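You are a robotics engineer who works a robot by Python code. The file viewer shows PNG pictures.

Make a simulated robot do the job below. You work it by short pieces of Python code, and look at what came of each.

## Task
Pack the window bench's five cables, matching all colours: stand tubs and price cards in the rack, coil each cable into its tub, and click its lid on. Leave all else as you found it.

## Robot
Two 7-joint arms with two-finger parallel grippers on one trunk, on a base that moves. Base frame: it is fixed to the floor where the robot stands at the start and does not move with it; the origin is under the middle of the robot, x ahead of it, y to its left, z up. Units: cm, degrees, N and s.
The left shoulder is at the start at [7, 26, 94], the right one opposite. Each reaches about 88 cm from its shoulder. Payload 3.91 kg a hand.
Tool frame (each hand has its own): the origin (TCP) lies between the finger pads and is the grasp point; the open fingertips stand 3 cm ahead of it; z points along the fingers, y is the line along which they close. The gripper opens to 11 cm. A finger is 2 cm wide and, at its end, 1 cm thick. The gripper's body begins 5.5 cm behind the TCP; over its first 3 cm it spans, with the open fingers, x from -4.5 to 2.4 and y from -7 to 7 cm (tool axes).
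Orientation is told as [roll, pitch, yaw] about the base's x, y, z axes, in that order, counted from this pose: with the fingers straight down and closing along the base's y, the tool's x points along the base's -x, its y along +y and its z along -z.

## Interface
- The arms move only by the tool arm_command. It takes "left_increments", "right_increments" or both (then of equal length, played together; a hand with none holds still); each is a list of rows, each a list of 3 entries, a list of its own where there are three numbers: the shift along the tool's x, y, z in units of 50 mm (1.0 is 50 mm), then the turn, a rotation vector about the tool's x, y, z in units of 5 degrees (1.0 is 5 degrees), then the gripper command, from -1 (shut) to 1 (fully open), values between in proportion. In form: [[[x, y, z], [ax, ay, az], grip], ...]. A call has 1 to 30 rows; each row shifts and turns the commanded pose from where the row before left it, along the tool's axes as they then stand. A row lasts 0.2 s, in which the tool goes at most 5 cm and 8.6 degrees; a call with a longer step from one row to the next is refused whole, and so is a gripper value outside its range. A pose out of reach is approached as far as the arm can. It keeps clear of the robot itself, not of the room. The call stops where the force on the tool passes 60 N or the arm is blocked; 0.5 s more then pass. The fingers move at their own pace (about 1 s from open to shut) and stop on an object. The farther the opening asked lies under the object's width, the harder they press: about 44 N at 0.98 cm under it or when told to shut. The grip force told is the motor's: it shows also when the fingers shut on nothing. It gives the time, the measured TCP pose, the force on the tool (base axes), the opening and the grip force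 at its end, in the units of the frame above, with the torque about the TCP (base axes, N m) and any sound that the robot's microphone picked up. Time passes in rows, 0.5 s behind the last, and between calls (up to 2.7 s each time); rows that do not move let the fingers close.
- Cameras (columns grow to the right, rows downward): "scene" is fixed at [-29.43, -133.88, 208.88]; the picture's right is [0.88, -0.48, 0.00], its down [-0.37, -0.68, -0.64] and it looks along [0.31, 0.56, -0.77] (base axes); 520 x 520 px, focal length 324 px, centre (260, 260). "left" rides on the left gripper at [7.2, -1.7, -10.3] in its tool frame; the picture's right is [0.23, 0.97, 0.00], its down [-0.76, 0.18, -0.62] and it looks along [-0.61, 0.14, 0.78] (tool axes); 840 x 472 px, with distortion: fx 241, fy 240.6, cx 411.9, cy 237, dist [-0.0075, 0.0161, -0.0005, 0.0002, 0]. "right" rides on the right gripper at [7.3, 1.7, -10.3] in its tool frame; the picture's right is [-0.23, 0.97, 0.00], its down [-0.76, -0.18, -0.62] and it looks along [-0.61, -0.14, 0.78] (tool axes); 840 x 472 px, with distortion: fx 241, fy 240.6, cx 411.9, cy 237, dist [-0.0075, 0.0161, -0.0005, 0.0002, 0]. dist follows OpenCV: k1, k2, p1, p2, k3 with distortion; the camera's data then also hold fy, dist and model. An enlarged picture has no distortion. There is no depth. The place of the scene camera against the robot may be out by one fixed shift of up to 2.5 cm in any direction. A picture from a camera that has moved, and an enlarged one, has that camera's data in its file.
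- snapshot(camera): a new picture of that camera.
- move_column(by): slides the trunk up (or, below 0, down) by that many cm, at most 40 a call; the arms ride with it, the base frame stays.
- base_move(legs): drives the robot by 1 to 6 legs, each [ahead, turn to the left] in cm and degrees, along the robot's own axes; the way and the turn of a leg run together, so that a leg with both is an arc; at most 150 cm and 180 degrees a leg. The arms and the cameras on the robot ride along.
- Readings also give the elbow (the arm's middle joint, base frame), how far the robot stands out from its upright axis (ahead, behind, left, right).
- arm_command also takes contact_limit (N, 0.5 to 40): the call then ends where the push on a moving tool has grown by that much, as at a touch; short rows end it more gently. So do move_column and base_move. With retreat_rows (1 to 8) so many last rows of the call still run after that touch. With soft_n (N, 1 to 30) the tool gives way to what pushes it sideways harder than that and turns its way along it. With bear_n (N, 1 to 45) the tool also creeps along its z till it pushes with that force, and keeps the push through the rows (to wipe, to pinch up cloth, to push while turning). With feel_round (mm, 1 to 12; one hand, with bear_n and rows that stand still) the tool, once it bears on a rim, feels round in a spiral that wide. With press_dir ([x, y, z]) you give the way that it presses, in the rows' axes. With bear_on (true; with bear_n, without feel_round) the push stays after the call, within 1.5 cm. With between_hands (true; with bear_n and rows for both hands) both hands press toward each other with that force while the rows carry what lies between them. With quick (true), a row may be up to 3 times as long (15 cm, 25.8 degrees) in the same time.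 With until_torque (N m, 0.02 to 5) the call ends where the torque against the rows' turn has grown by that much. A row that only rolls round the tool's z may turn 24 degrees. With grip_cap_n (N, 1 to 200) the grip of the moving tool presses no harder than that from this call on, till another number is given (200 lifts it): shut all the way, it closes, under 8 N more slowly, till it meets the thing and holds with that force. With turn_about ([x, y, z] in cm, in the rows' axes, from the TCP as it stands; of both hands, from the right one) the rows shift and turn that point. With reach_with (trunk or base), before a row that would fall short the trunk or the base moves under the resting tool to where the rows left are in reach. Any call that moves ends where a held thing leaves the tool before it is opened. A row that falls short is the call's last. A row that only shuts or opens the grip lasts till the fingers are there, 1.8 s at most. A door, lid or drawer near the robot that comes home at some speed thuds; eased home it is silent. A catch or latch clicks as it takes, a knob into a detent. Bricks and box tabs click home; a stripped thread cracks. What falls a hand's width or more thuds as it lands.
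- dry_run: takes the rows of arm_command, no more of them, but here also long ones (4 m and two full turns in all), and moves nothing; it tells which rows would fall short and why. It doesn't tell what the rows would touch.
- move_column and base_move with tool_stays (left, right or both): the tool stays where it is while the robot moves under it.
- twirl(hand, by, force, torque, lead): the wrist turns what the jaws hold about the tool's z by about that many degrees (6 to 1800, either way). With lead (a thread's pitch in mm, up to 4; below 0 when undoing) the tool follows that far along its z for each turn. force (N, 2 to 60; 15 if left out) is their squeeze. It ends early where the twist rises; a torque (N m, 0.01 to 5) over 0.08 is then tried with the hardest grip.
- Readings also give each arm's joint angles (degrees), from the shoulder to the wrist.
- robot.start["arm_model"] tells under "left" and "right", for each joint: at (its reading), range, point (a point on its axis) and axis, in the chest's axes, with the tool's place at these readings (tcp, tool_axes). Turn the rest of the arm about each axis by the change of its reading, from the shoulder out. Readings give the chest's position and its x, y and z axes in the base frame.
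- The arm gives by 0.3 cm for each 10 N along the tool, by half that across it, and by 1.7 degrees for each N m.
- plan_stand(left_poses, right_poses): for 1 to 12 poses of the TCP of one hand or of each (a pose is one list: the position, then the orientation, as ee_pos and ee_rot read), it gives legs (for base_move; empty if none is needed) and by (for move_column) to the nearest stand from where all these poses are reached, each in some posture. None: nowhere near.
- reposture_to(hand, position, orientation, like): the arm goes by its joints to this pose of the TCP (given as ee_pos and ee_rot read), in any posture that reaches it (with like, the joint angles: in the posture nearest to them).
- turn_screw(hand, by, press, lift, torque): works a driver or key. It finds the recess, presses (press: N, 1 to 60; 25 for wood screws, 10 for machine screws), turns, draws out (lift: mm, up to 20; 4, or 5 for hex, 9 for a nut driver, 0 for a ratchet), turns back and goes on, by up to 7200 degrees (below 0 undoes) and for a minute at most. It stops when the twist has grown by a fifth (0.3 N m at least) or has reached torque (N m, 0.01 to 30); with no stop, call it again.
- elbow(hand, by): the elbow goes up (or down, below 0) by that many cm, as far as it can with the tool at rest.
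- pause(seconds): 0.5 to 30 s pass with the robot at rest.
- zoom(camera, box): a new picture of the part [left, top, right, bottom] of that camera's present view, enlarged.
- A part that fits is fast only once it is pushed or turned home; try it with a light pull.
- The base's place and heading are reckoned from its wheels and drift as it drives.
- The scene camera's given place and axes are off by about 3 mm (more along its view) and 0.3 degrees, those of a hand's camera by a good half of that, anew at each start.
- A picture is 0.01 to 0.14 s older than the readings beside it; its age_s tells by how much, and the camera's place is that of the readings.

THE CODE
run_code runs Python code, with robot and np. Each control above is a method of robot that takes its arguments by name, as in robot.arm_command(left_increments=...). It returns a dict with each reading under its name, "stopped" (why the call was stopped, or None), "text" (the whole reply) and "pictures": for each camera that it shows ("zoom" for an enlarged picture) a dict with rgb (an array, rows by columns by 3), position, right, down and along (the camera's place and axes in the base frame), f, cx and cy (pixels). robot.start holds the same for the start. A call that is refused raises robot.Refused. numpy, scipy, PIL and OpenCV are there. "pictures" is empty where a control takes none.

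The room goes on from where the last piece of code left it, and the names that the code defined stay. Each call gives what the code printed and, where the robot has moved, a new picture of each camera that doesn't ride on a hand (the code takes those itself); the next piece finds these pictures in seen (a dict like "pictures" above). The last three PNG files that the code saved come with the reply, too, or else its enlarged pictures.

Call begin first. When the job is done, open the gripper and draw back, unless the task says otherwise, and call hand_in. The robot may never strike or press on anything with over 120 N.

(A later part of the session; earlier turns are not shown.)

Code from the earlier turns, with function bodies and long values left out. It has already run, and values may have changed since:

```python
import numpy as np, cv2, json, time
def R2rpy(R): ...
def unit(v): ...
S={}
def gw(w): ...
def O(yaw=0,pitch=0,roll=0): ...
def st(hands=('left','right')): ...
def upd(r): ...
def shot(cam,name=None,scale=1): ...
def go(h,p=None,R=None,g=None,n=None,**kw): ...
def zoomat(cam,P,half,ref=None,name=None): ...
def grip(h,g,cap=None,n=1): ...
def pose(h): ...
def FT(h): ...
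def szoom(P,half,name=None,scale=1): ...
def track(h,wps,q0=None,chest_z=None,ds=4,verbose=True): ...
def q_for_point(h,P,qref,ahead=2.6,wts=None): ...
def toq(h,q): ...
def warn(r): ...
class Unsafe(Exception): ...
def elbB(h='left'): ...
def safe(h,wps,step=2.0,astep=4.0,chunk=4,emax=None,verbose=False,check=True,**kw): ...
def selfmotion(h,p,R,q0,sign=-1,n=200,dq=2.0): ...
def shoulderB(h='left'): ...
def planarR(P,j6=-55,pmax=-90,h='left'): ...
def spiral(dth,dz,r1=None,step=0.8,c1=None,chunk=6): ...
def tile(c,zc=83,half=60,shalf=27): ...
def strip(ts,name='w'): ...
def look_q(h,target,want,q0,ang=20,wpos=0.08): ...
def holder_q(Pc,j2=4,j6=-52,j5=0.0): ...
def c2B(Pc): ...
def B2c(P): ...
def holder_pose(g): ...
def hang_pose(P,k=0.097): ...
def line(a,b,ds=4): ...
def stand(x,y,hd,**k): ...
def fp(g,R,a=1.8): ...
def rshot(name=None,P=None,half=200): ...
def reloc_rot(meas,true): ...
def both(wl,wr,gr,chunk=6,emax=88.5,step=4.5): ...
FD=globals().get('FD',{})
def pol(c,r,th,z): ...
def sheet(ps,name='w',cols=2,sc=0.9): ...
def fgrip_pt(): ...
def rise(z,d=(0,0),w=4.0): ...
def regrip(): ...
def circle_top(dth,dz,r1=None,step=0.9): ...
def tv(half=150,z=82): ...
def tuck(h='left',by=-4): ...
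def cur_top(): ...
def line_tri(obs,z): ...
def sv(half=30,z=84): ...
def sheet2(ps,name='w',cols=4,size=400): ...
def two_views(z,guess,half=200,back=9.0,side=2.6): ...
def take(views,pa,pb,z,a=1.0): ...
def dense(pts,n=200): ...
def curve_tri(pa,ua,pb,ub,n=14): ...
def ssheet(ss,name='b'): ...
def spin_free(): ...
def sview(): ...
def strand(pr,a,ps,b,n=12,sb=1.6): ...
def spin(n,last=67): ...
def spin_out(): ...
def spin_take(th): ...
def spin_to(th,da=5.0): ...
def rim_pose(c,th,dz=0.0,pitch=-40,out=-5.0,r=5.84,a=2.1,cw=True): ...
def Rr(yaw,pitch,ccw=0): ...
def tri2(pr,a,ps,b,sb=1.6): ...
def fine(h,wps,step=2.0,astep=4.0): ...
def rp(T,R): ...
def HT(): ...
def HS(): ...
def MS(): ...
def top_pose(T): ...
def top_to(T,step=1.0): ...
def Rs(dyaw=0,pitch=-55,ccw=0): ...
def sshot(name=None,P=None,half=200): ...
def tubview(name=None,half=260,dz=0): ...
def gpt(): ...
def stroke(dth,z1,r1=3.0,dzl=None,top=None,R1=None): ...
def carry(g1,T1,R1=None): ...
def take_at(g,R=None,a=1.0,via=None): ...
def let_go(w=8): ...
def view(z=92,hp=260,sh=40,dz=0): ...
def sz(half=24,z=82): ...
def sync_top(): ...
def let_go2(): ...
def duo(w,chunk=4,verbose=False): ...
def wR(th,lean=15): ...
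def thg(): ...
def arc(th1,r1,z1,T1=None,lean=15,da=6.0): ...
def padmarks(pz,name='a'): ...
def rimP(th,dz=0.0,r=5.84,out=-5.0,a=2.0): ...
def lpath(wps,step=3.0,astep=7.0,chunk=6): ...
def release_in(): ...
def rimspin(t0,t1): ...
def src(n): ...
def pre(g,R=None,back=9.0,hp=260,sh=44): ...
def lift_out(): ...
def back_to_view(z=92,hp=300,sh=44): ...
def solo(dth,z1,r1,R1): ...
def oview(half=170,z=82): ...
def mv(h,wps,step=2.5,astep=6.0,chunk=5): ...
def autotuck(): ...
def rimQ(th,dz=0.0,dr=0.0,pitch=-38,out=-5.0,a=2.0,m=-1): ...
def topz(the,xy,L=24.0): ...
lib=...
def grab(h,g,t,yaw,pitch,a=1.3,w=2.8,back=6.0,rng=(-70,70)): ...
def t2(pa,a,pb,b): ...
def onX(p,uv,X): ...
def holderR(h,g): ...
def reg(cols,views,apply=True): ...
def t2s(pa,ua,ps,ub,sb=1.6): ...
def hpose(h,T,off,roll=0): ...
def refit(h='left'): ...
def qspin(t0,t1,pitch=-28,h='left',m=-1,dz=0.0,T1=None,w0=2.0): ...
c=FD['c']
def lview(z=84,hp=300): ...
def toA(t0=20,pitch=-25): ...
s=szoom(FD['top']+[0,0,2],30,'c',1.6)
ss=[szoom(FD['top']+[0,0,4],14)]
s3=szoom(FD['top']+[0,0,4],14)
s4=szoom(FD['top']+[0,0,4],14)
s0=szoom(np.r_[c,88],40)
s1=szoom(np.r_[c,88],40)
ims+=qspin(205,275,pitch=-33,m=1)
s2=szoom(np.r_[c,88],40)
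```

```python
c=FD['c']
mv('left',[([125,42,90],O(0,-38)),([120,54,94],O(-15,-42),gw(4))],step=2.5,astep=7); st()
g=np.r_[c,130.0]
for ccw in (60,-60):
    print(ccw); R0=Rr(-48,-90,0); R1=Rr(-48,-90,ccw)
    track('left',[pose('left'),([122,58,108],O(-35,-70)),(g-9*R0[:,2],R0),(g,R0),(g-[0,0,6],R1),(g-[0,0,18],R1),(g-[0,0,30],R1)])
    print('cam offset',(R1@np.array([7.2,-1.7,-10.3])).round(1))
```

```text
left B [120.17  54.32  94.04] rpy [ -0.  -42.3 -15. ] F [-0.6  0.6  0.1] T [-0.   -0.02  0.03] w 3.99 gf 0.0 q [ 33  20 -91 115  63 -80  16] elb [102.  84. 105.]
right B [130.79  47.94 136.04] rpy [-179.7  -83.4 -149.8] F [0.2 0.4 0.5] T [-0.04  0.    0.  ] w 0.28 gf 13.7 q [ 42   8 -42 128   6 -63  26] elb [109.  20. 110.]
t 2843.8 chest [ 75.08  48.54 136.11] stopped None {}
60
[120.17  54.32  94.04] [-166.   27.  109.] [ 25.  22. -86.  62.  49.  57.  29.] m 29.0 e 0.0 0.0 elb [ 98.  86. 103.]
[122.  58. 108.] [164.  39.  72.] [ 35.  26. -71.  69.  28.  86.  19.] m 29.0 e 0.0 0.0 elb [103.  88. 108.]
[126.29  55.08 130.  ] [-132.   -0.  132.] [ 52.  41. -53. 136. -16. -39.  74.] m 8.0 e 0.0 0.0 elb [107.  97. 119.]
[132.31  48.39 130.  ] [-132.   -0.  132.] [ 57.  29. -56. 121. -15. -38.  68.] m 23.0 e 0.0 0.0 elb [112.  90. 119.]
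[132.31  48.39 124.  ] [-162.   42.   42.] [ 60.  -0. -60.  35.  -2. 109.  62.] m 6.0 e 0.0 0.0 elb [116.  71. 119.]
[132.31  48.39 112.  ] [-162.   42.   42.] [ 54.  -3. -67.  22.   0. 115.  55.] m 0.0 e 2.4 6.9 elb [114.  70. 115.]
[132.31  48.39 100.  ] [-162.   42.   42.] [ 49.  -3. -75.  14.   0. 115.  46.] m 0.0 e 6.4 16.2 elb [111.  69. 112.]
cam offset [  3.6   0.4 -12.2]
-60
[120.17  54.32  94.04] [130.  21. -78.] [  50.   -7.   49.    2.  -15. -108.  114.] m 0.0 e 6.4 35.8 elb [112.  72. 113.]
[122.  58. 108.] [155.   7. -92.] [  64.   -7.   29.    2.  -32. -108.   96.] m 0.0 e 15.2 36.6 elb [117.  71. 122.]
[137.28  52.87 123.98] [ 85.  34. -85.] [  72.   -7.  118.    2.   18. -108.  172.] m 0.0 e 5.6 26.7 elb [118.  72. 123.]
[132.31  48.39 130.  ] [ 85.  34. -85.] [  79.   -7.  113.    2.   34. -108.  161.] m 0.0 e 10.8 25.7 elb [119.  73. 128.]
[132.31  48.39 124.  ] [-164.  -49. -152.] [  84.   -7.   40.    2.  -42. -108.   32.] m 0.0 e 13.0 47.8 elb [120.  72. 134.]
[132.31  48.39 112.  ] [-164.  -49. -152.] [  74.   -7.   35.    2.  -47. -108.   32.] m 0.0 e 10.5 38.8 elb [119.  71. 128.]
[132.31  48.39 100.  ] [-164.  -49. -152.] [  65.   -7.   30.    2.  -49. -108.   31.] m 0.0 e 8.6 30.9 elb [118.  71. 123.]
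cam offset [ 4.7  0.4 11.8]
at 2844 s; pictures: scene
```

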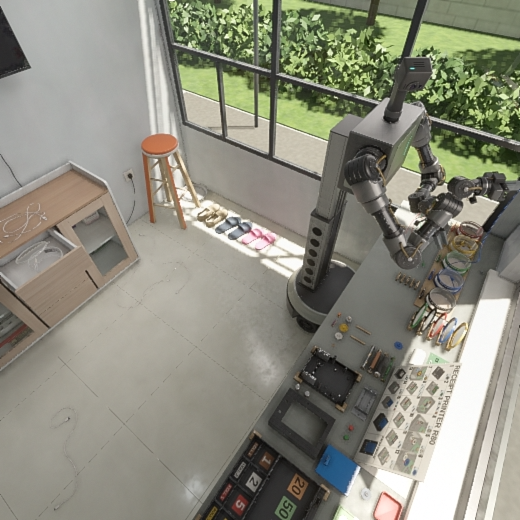

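```python
import re
print([l for l in lib.split('\n') if re.search(r'\bR0\b',l)][:6])
R0=np.diag([-1.,1,-1]); print(R2rpy(O(-35,-70)), R2rpy(pose('left')[1]))
g=np.r_[c,130.0]
for ccw in (60,-60):
    print(ccw); Ra=Rr(-42,-90,0); Rb=Rr(-42,-90,ccw)
    track('left',[pose('left'),([122,58,108],O(-35,-70)),(g-9*Ra[:,2],Ra),(g,Ra),(g-[0,0,6],Rb),(g-[0,0,18],Rb),(g-[0,0,30],Rb)])
    print('cam offset',(Rb@np.array([7.2,-1.7,-10.3])).round(1))
```

```text
['R0=np.diag([-1.,1.,-1.])', "def rpy2R(rpy): return Rot.from_euler('xyz',rpy,degrees=True).as_matrix()@R0", "def R2rpy(R): return Rot.from_matrix(R@R0).as_euler('xyz',degrees=True)"]
[ -0. -70. -35.] [ -0.   -42.3  -14.97]
60
[120.17  54.32  94.04] [ -0. -42. -15.] [ 33.  22. -90. 116.  54. -80.  24.] m 28.0 e 0.0 0.0 elb [102.  86. 106.]
[122.  58. 108.] [ -0. -70. -35.] [ 36.  43. -81. 133.  26. -50.  37.] m 11.0 e 0.0 0.0 elb [100.  98. 112.]
[125.62  54.42 130.  ] [-42. -90.   0.] [ 59.  41. -68. 139.   1. -51.  67.] m 5.0 e 0.0 0.0 elb [109.  97. 121.]
[132.31  48.39 130.  ] [-42. -90.   0.] [ 62.  29. -67. 123.  -2. -47.  66.] m 21.0 e 0.0 0.0 elb [113.  90. 121.]
[132.31  48.39 124.  ] [-90. -30.  48.] [ 45.  25. -58. 120.   0. -41. 109.] m 24.0 e 0.0 0.0 elb [108.  88. 112.]
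[132.31  48.39 112.  ] [-90. -30.  48.] [ 31.  23. -58. 109.   9. -24.  95.] m 30.0 e 0.0 0.0 elb [102.  87. 106.]
[132.31  48.39 100.  ] [-90. -30.  48.] [ 22.  19. -57.  91.  11.  -4.  88.] m 26.0 e 0.0 0.0 elb [ 98.  84. 103.]
cam offset [-12.4   1.6  -2.1]
-60
[120.17  54.32  94.04] [ -0. -42. -15.] [ 33.  22. -90. 116.  54. -80.  24.] m 28.0 e 0.0 0.0 elb [102.  86. 106.]
[122.  58. 108.] [ -0. -70. -35.] [ 36.  43. -81. 133.  26. -50.  37.] m 11.0 e 0.0 0.0 elb [100.  98. 112.]
[125.62  54.42 130.  ] [-42. -90.   0.] [ 59.  41. -68. 139.   1. -51.  67.] m 5.0 e 0.0 0.0 elb [109.  97. 121.]
[132.31  48.39 130.  ] [-42. -90.   0.] [ 62.  29. -67. 123.  -2. -47.  66.] m 21.0 e 0.0 0.0 elb [113.  90. 121.]
[132.31  48.39 124.  ] [  90.  -30. -132.] [ 54.  29. -72. 120.  11. -41.  -7.] m 24.0 e 0.0 0.0 elb [111.  90. 117.]
[132.31  48.39 112.  ] [  90.  -30. -132.] [ 38.  27. -70. 109.  18. -25. -21.] m 34.0 e 0.0 0.0 elb [105.  89. 109.]
[132.31  48.39 100.  ] [  90.  -30. -132.] [ 27.  21. -66.  91.  18.  -5. -27.] m 28.0 e 0.0 0.0 elb [100.  85. 104.]
cam offset [-4.1 10.9 -5.1]
at 2844 s; pictures: none, as the robot has not moved
```

```python
FD['hyaw']=55; top_to(FD['top']+[0.001,0,0])
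g=np.r_[c,118.0]; Ra=Rr(-22,-88,0)
tuck('left',-4)
mv('left',[([123,53,104],O(-18,-65)),(g-7*Ra[:,2],Ra,gw(6))],step=2.5,astep=6); st()
pr=zoomat('left',g+[0,0,2],330,name='a'); ps=szoom(g+[0,0,-2],50,'c',1.6)
```

```text
tuck left [102.3  84.1 105.4] -> [ 96.3  80.  101.2] [ 20  13 -75 114  77 -76 -15]
left B [125.77  51.   118.27] rpy [ -0.8 -87.9 -21.2] F [-0.2  0.5 -0.1] T [0.05 0.01 0.02] w 5.99 gf 0.0 q [ 23  10 -64 131  57 -48 -17] elb [ 98.  78. 102.]
right B [131.91  47.2  136.01] rpy [179.1 -83.6 -93.6] F [ 0.4 -0.5 -1.1] T [0.01 0.   0.02] w 0.28 gf 13.1 q [ 62  27 -42 100 -37  18  72] elb [113.   7. 122.]
t 2853.7 chest [ 75.21  48.44 135.96] stopped None {}
at 2854 s; pictures: scene, a.png, c.png
```

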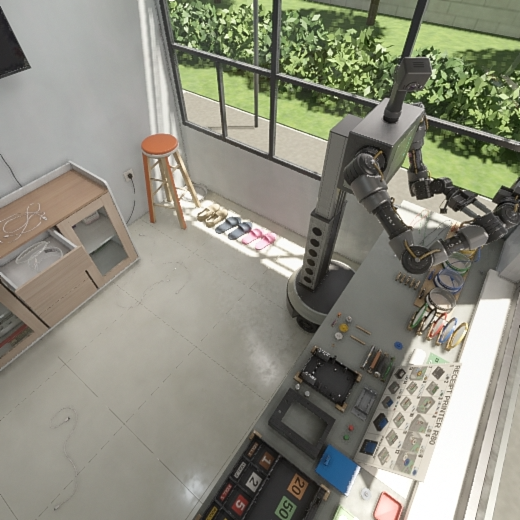

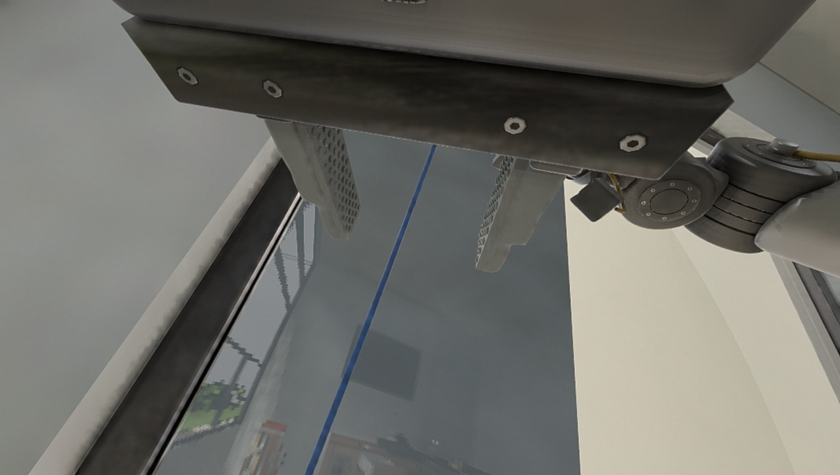

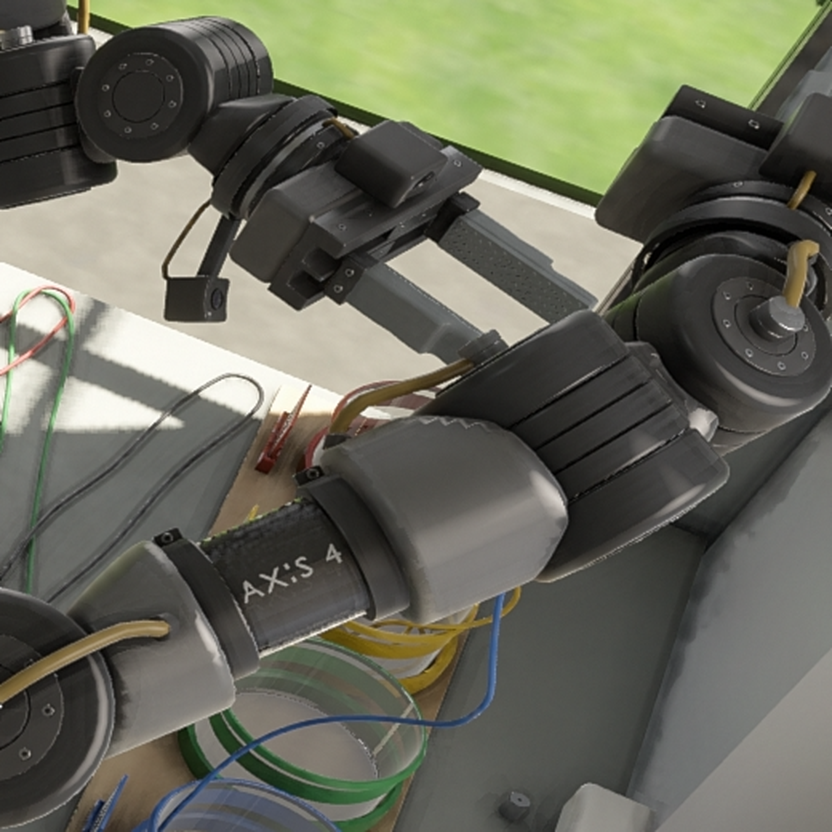

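```python
g=np.array([132.3,48.75,129.0]); Ra=Rr(-24,-90,0)
mv('left',[(g-7*Ra[:,2],Ra,gw(4)),(g,Ra)],step=1.5,astep=6,chunk=8); st()
pl=zoomat('left',g+[0,0,0],220,name='a'); pr=zoomat('right',g+[0,0,2],260,name='b')
```

```text
left B [132.23  48.68 128.98] rpy [-89.4 -89.9  65.5] F [-0.8 -0.5 -0.7] T [ 0.01 -0.   -0.02] w 4.19 gf 0.0 q [ 42   7 -59 124  48 -62  -2] elb [108.  77. 109.]
right B [131.91  47.2  136.01] rpy [179.1 -83.6 -93.6] F [-0.5  0.  -0.7] T [-0.01 -0.    0.  ] w 0.28 gf 13.1 q [ 61  27 -42 100 -37  19  72] elb [113.   7. 122.]
t 2858.5 chest [ 75.04  48.52 136.09] stopped None {}
at 2859 s; pictures: scene, a.png, b.png
```

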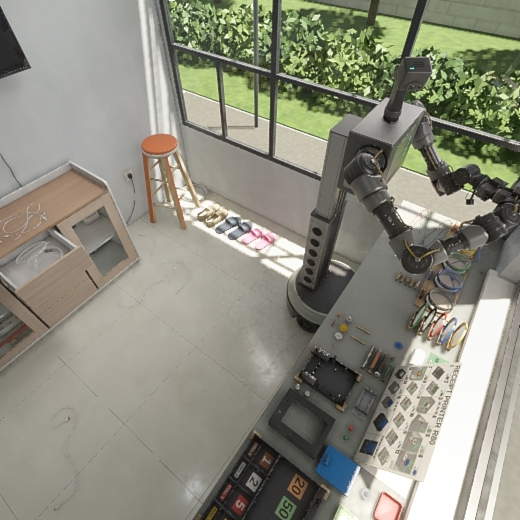

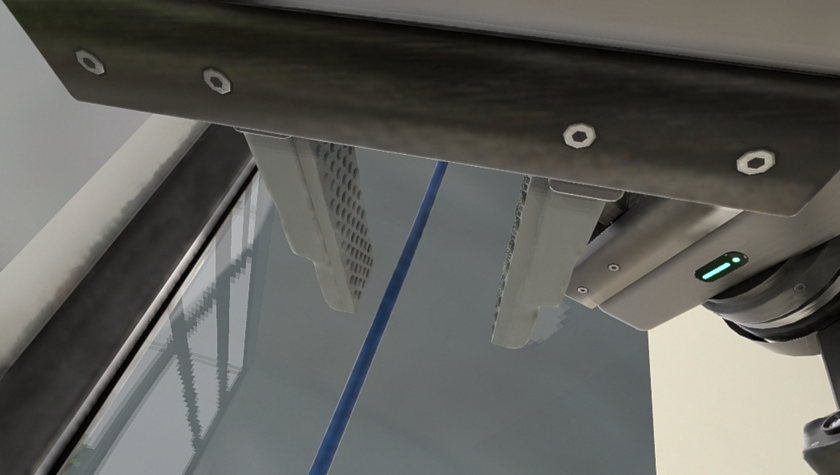

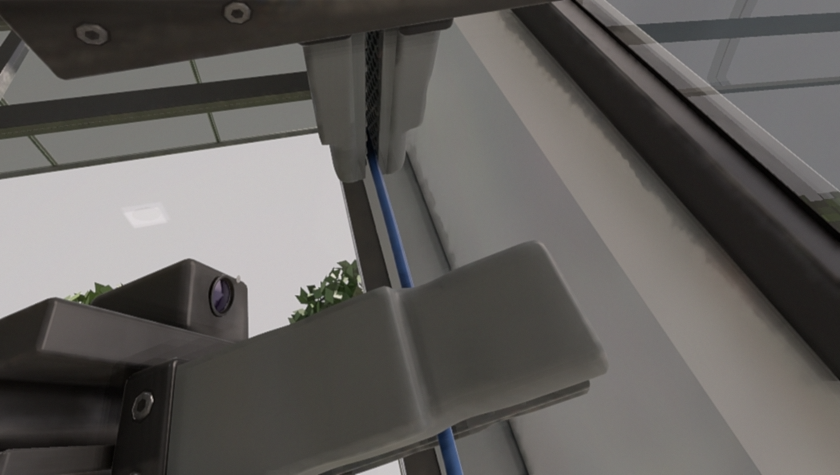

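```python
grip('left',gw(0.6),cap=6,n=3); print(S['left_gripper_width'])
Rb=Rr(-24,-90,-55); side=unit(np.r_[Rb[:2,0],0]); print(Rb[:,0],side)
g0=np.array([132.5,48.65,129.0]); ims=[]
def Fs(): print(pose('left')[0].round(1),'FL',FT('left')[0].round(1),'FR',FT('right')[0].round(1),'w',S['left_gripper_width'],'elb',elbB().round(0))
mv('left',[(g0+0.8*side-[0,0,5],Rb)],step=0.5,astep=5,chunk=12); Fs(); ims.append(zoomat('left',pose('left')[0],260)); ims.append(zoomat('right',pose('left')[0]+[0,0,3],330))
for k in range(2):
    r=go('left',pose('left')[0]-[0,0,4],Rb,step=0.5,quiet=True,contact_limit=12); Fs()
    if r['stopped']: print(r['stopped']); break
ims.append(zoomat('left',pose('left')[0],260)); ims.append(shot('right')); sheet(ims)
```

```text
0.56
[ 0.33  0.75 -0.57] [0.41 0.91 0.  ]
[132.9  49.4 124.1] FL [-0.2  0.   7.2] FR [ 0.2 -0.1 -6.9] w 0.67 elb [109.  82. 111.]
[132.9  49.4 124. ] FL [-0.  -0.1  1.7] FR [ 1.  -0.4 -2.5] w 0.57 elb [109.  82. 110.]
stopped in row 2 (left hand): the held thing left the tool; the commanded pose is now the measured one
at 2866 s; pictures: scene, w.png
```

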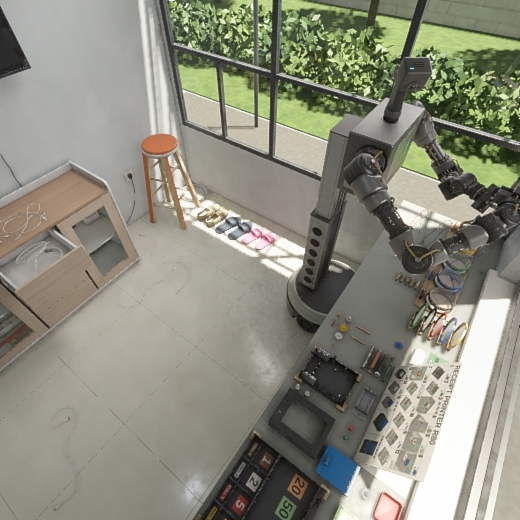

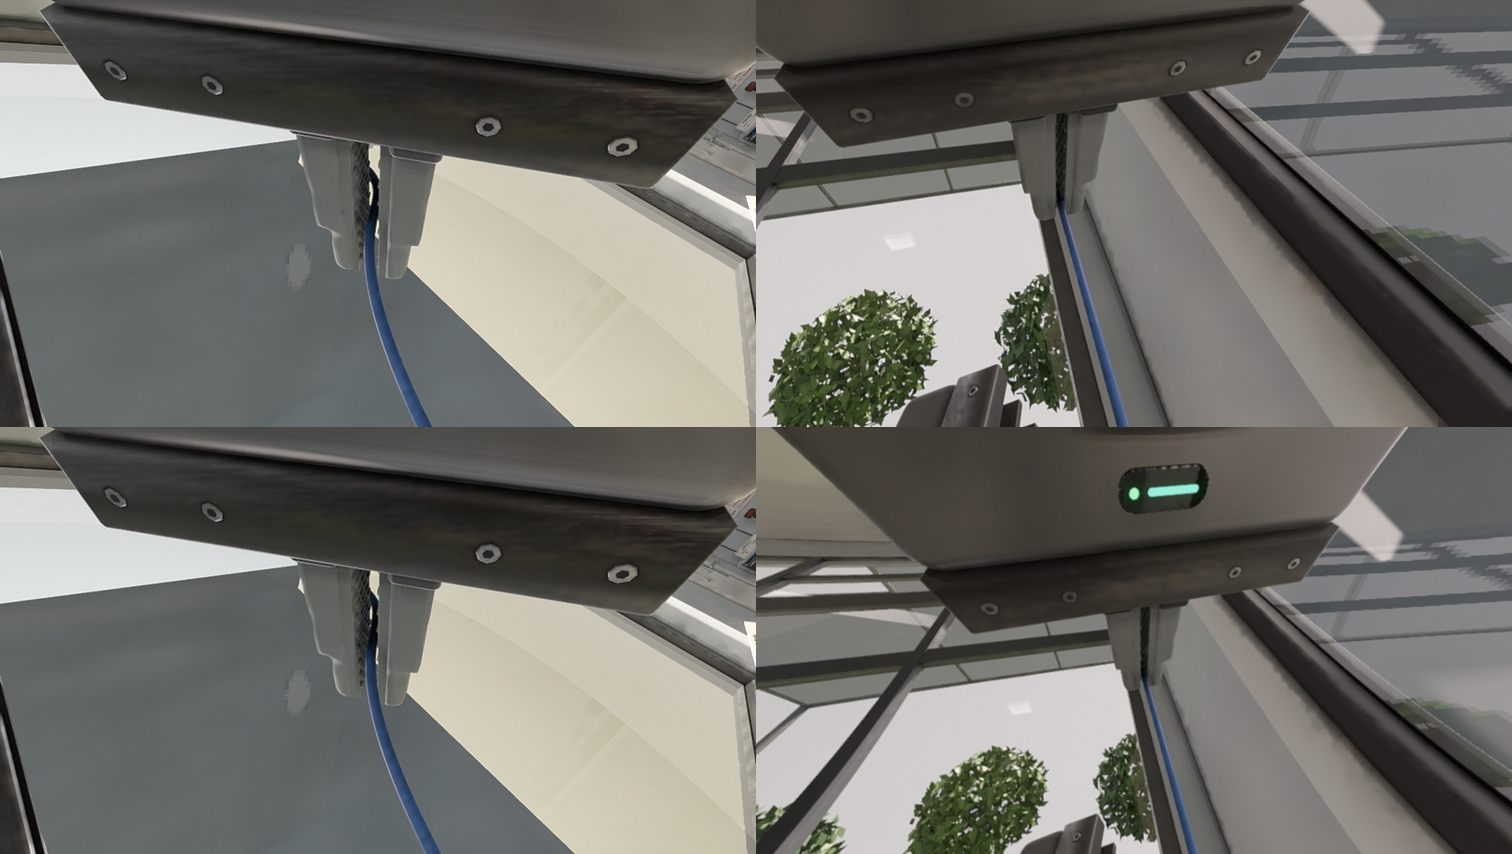

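```python
grip('left',gw(0.75),cap=15,n=2); print(S['left_gripper_width'])
Rb=Rr(-24,-90,-52)
for k in range(8):
    p=pose('left')[0]
    if p[2]<106: break
    r=go('left',np.r_[132.9,49.4,max(p[2]-4,105)],Rb,step=0.7,quiet=True); Fs()
    if r['stopped']: print(r['stopped'])
    if np.linalg.norm(FT('left')[0])>14: break
a=zoomat('left',pose('left')[0],260,name='a'); ps=szoom(np.r_[c,100],60,'c',1.6)
```

```text
0.78
[132.9  49.4 120. ] FL [0.3 0.1 1.9] FR [-0.4 -0.3 -2.4] w 0.77 elb [107.  83. 108.]
[132.9  49.4 116. ] FL [-0.9 -0.1  2.2] FR [ 0.1  0.7 -3.6] w 0.78 elb [106.  84. 108.]
[132.9  49.4 112. ] FL [ 0.1 -0.2  2.5] FR [ 0.2  0.4 -2.6] w 0.78 elb [104.  84. 106.]
[132.9  49.4 108.1] FL [-0.5  1.   2. ] FR [ 0.7 -0.  -2.2] w 0.78 elb [103.  84. 106.]
[132.9  49.5 105. ] FL [0.6 0.3 1.9] FR [-0.7 -0.3 -2.5] w 0.77 elb [102.  84. 105.]
at 2876 s; pictures: scene, a.png, c.png
```

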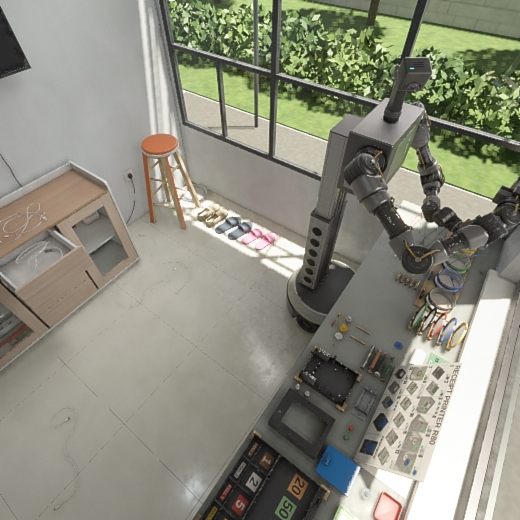

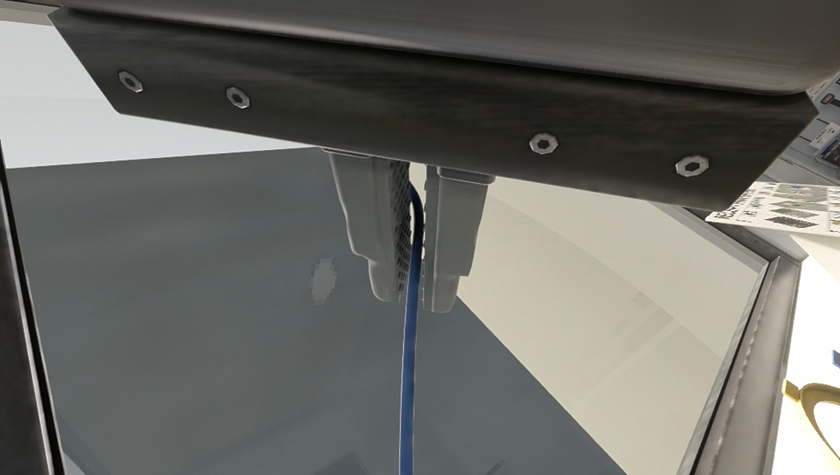

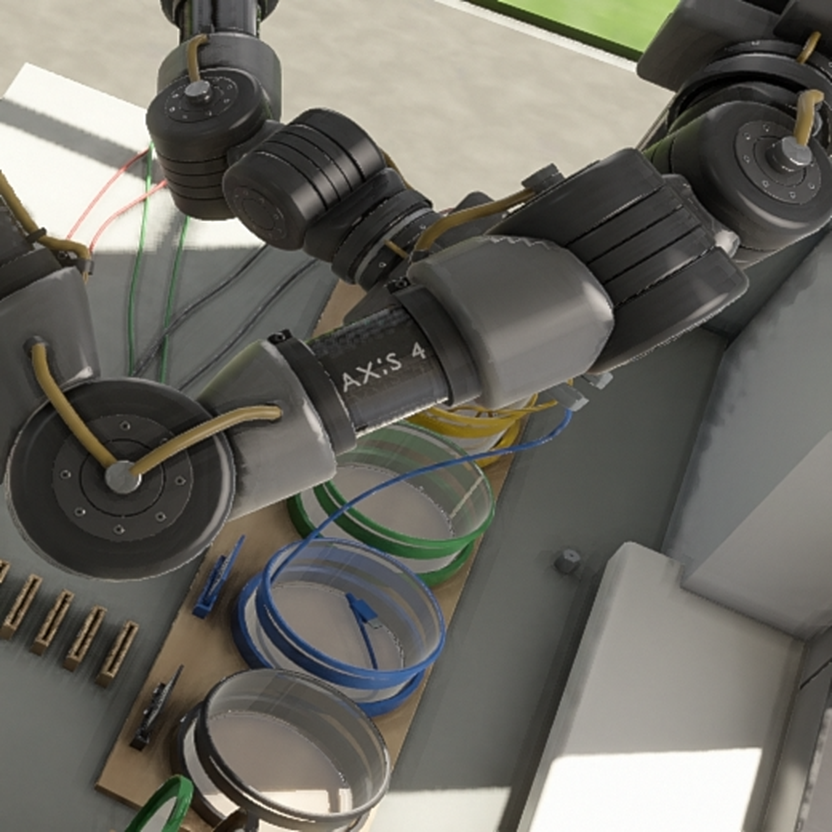

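```python
FD['hyaw']=20; top_to(FD['top']+[0,0,0.01]); FD['hyaw']=0; top_to(FD['top']+[0,0,0.01])
ss=[]
for z in (101,97,93):
    r=go('left',[132.9,49.4,z],Rb,step=0.7,quiet=True); Fs()
    if r['stopped']: print(r['stopped'])
    ss.append(szoom(np.r_[c,92],44))
ssheet(ss); a=zoomat('left',pose('left')[0],330,name='a')
```

```text
[132.9  49.4 101. ] FL [ 0.3 -0.6  1.3] FR [-0.9 -0.1 -0.5] w 0.75 elb [101.  83. 104.]
[132.9  49.4  97. ] FL [0.  0.  1.9] FR [ 0.5  0.4 -1.6] w 0.78 elb [100.  81. 103.]
[132.9  49.4  93. ] FL [-0.1  0.9  0.4] FR [-0.9 -0.9 -0.1] w 0.74 elb [ 99.  80. 102.]
at 2885 s; pictures: scene, b.png, a.png
```

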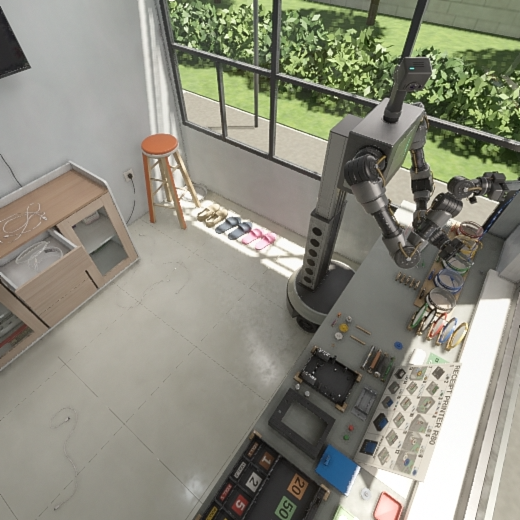

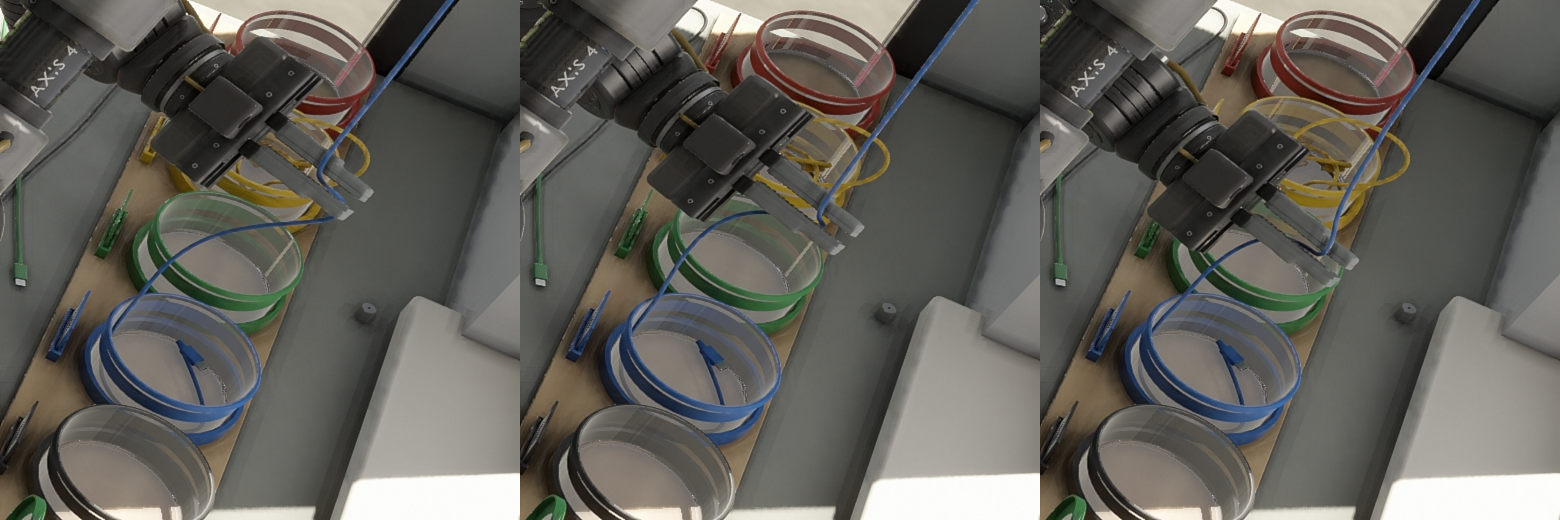

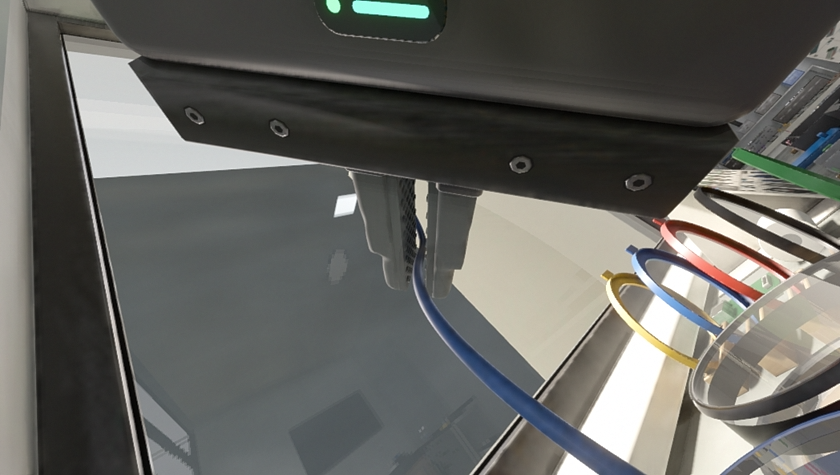

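```python
grip('left',gw(4),n=2); p,R=pose('left'); s0=szoom(np.r_[c,92],44)
mv('left',[(p-7*R[:,2]+[0,0,1],R),([119,55,95],O(-15,-45),gw(8))],step=2,astep=7); tuck('left',-3)
ims=[zoomat('left',np.r_[c,86],330)]; ss=[szoom(np.r_[c,92],44)]
for k in range(2):
    top_to(np.r_[c,FD['top'][2]-3],step=0.7); ims.append(zoomat('left',np.r_[c,86],330)); ss.append(szoom(np.r_[c,92],44))
sheet(ims); ssheet(ss); print(FD['top'])
```

```text
tuck left [88.2 75.5 98.7] -> [88.4 75.5 98.7] [  6   6 -58 119  75 -67 -34]
[132.31  48.39 130.22]
at 2896 s; pictures: scene, w.png, b.png
```

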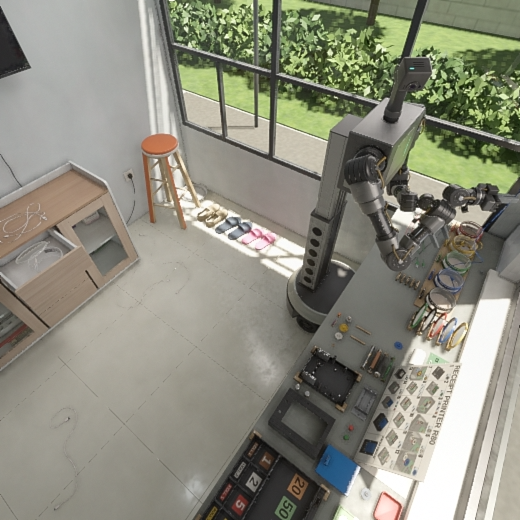

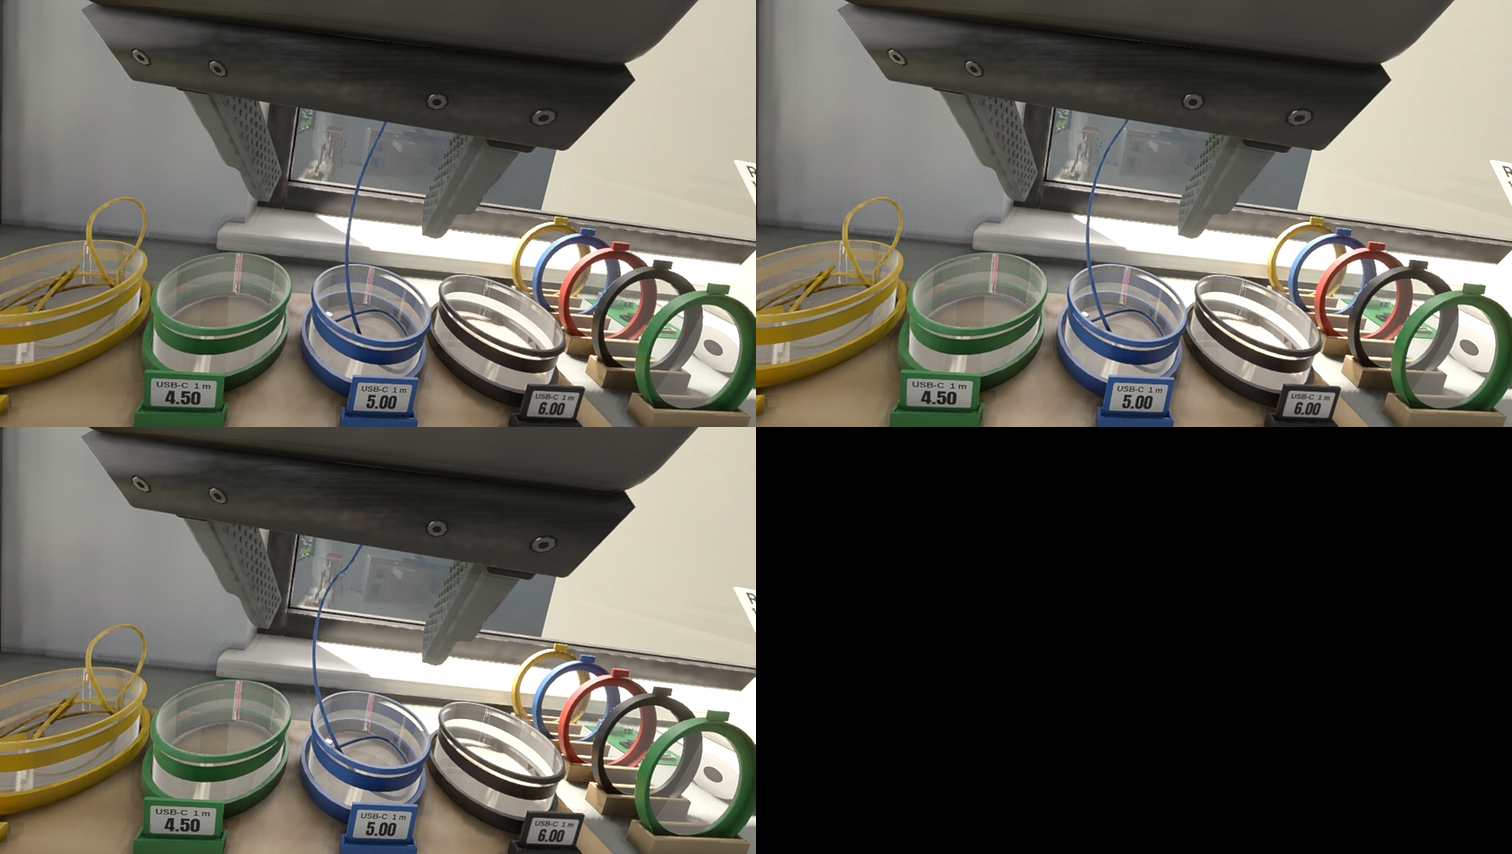

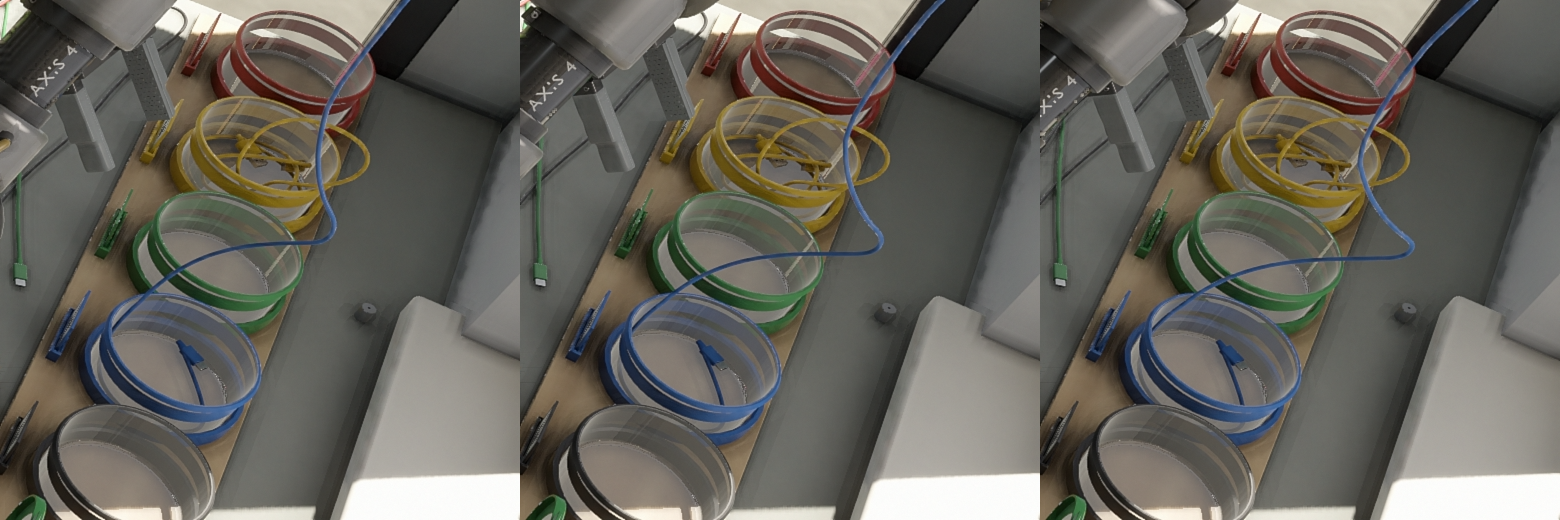

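```python
ims=[]; ss=[]
for k in range(3):
    top_to(np.r_[c,FD['top'][2]-4],step=0.7); ims.append(zoomat('left',np.r_[c,86],330)); ss.append(szoom(np.r_[c,92],44))
sheet(ims); ssheet(ss); print(FD['top'])
```

```text
[132.31  48.39 118.22]
at 2902 s; pictures: scene, w.png, b.png
```

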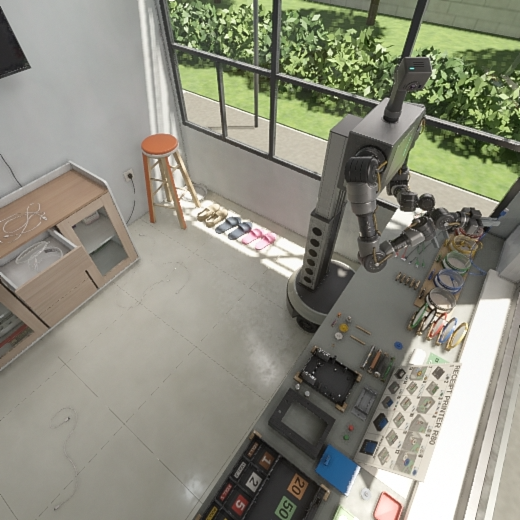

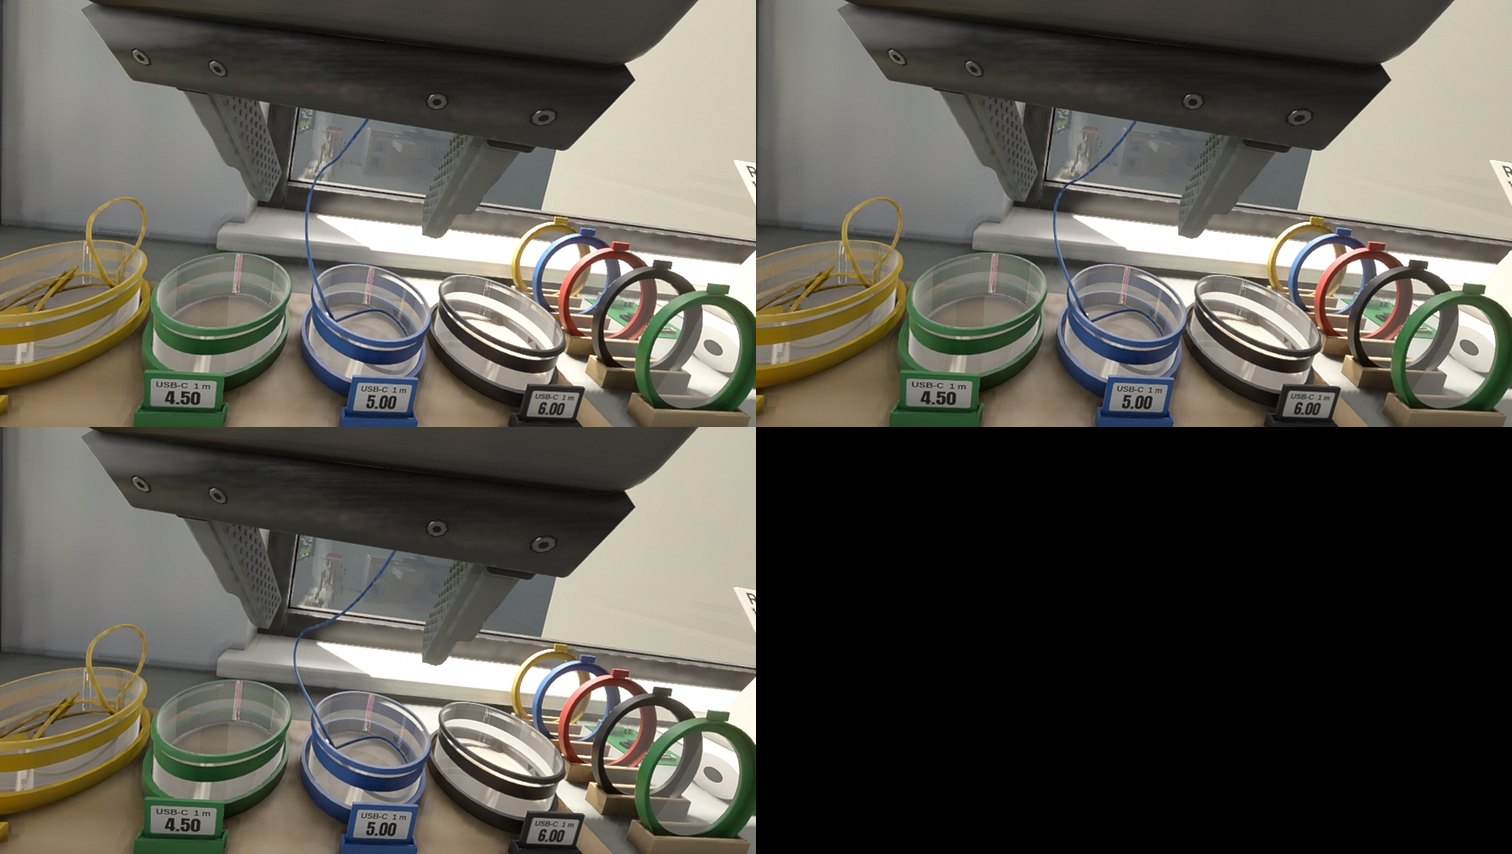

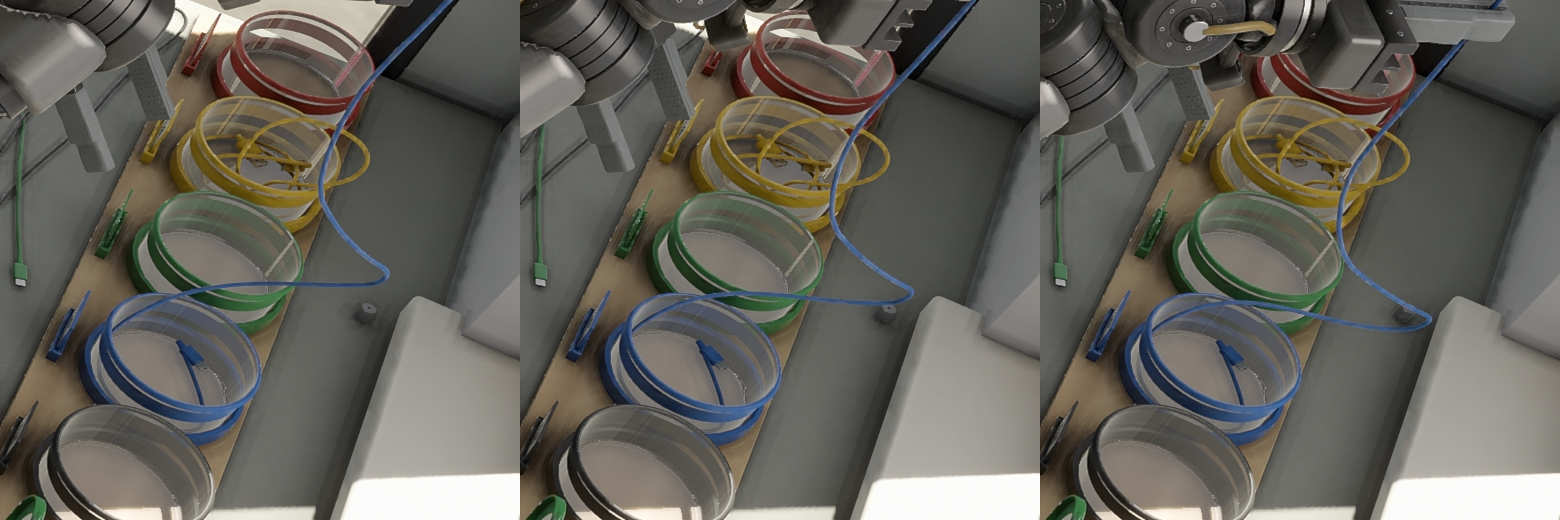

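```python
mv('left',[([116,58,100],O(-25,-55),gw(10))],step=2.5,astep=7)
pr=zoomat('left',[134,50,97],400,name='a'); ps=szoom(np.r_[c,98],50,'c',1.6); st()
```

```text
left B [116.04  58.32  99.94] rpy [ -0.4 -54.7 -24.7] F [0.2 0.1 0.3] T [-0.04  0.   -0.02] w 9.95 gf 0.0 q [-12  10 -30 134   9 -64  -2] elb [77. 80. 99.]
right B [130.99  47.61 118.24] rpy [  4.6 -89.8  26.3] F [ 0.4 -1.  -0.9] T [-0.   -0.01  0.  ] w 0.28 gf 13.7 q [ 22  12 -45 120  12 -42  16] elb [ 98.  17. 102.]
t 2904.4 chest [ 75.22  48.45 136.14] stopped None {}
at 2905 s; pictures: scene, a.png, c.png
```

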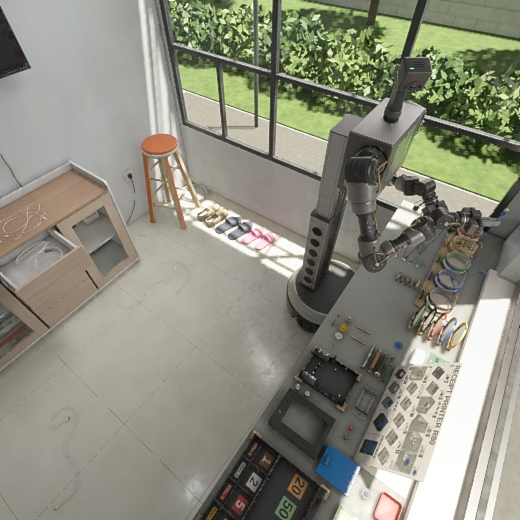

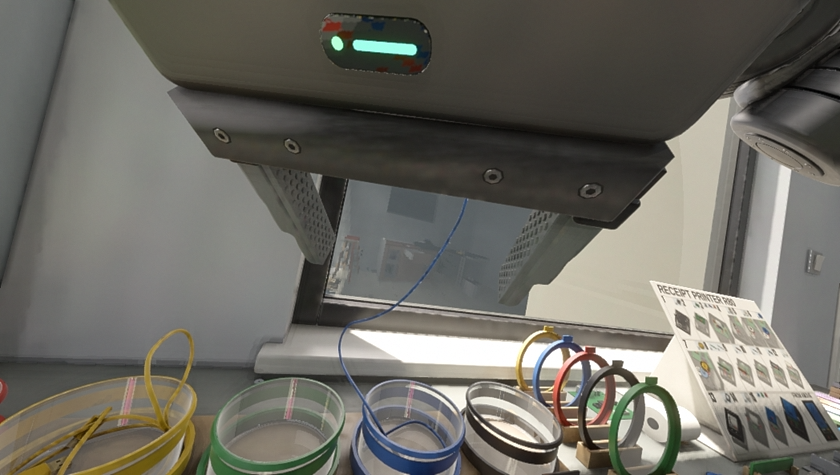

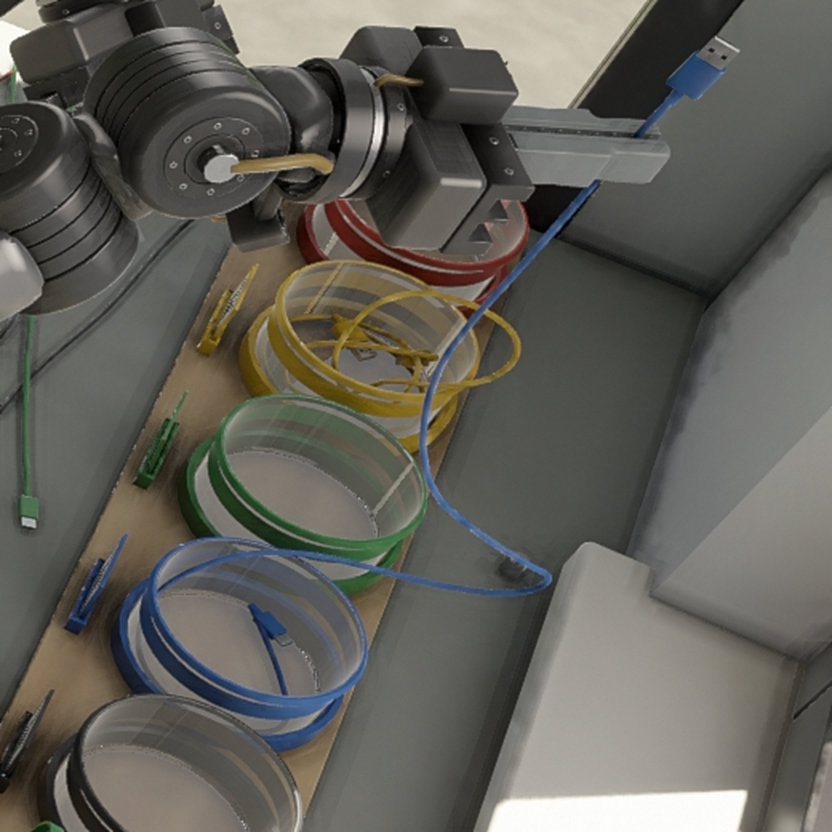

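```python
A=[(382,432),(367,405),(352,383),(342,362),(340,345),(343,332),(352,324),(375,315),(398,303),(420,281),(440,255),(456,228),(467,200)]
Bp=[(160,590),(200,565),(260,552),(330,558),(400,575),(470,590),(525,592),(548,580),(535,565),(490,540),(450,510),(430,480),(424,440),(432,390),(460,338),(510,280),(560,222),(597,183)]
cv=strand(pr,A,ps,Bp,n=26)
```

```text
[[129.7  52.9  79.6   0.1   0.    5.2 119.9]
 [130.6  53.4  80.    0.1   1.1   5.3 108.4]
 [131.9  53.9  80.2   0.1   2.5   5.6  94.7]
 [133.3  54.5  80.4   0.    4.    6.2  81.2]
 [135.1  55.1  80.3   0.1   5.9   7.3  67.5]
 [137.1  55.8  80.4   0.1   8.    8.8  57.2]
 [139.4  56.4  80.4   0.   10.4  10.7  48.4]
 [141.8  56.9  80.7   0.   12.8  12.7  41.9]
 [143.3  57.2  81.6   0.1  14.7  14.1  38.5]
 [144.   57.2  83.1   0.   16.4  14.7  37. ]
 [134.9  57.7  88.1   0.1  26.8   9.6  74.5]
 [134.7  56.6  88.9   0.   28.2   8.5  74. ]
 [142.   53.7  87.    0.   36.3  11.1  28.7]
 [140.5  52.5  88.3   0.   38.6   9.2  26.8]
 [134.7  52.9  91.    0.   45.1   5.1  62.4]
 [140.2  50.   90.5   0.   51.3   8.   11.5]
 [133.8  51.2  93.3   0.   58.3   3.2  61.4]
 [133.3  50.6  94.6   0.   59.9   2.4  66.5]
 [132.8  50.1  96.    0.1  61.4   1.7  74.7]
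 [132.5  49.5  97.2   0.1  62.9   1.1  81.9]
 [132.1  49.   98.6   0.1  64.3   0.7 111.5]
 [131.6  48.6  99.9   0.1  65.8   0.7 162.4]
 [131.4  48.2 101.2   0.   67.2   0.9 192.2]
 [131.2  47.9 102.6   0.   68.6   1.2 204.2]
 [131.1  47.7 104.    0.   70.    1.4 211.8]
 [131.1  47.4 105.4   0.1  71.5   1.6 218.4]]
at 2905 s; pictures: none, as the robot has not moved
```

```python
mv('left',[([119,58,95],O(-20,-42),gw(2))],step=2.5,astep=7)
top_to(np.r_[c,135],step=1.0); FD['hyaw']=25; top_to(pol(c,10,220,136.5),step=0.8); s0=szoom(np.r_[c,88],40)
mv('left',[([123,59,92],O(-35,-32),gw(2)),([134,60,90],O(-65,-24))],step=2.5,astep=7,chunk=8); tuck('left',-4)
s1=szoom(np.r_[c,88],40)
ims=qspin(20,120,pitch=-25,T1=pol(c,5,270,135.5)); c=FD['c']; FD['hyaw']=0; top_to(pol(c,1,270,135.5)); s2=szoom(np.r_[c,88],40); sheet(ims); ssheet([s0,s1,s2])
```

```text
tuck left [111.7  85.4 115.1] -> [109.8  82.9 111.2] [ 44  16 -40  67 -74 -37  42]
spin 20 120 total 620 w 0.7 F [2.2 0.8 3.7] top [132.3  43.4 135.5] c [132.42  48.72]
at 2946 s; pictures: scene, w.png, b.png
```

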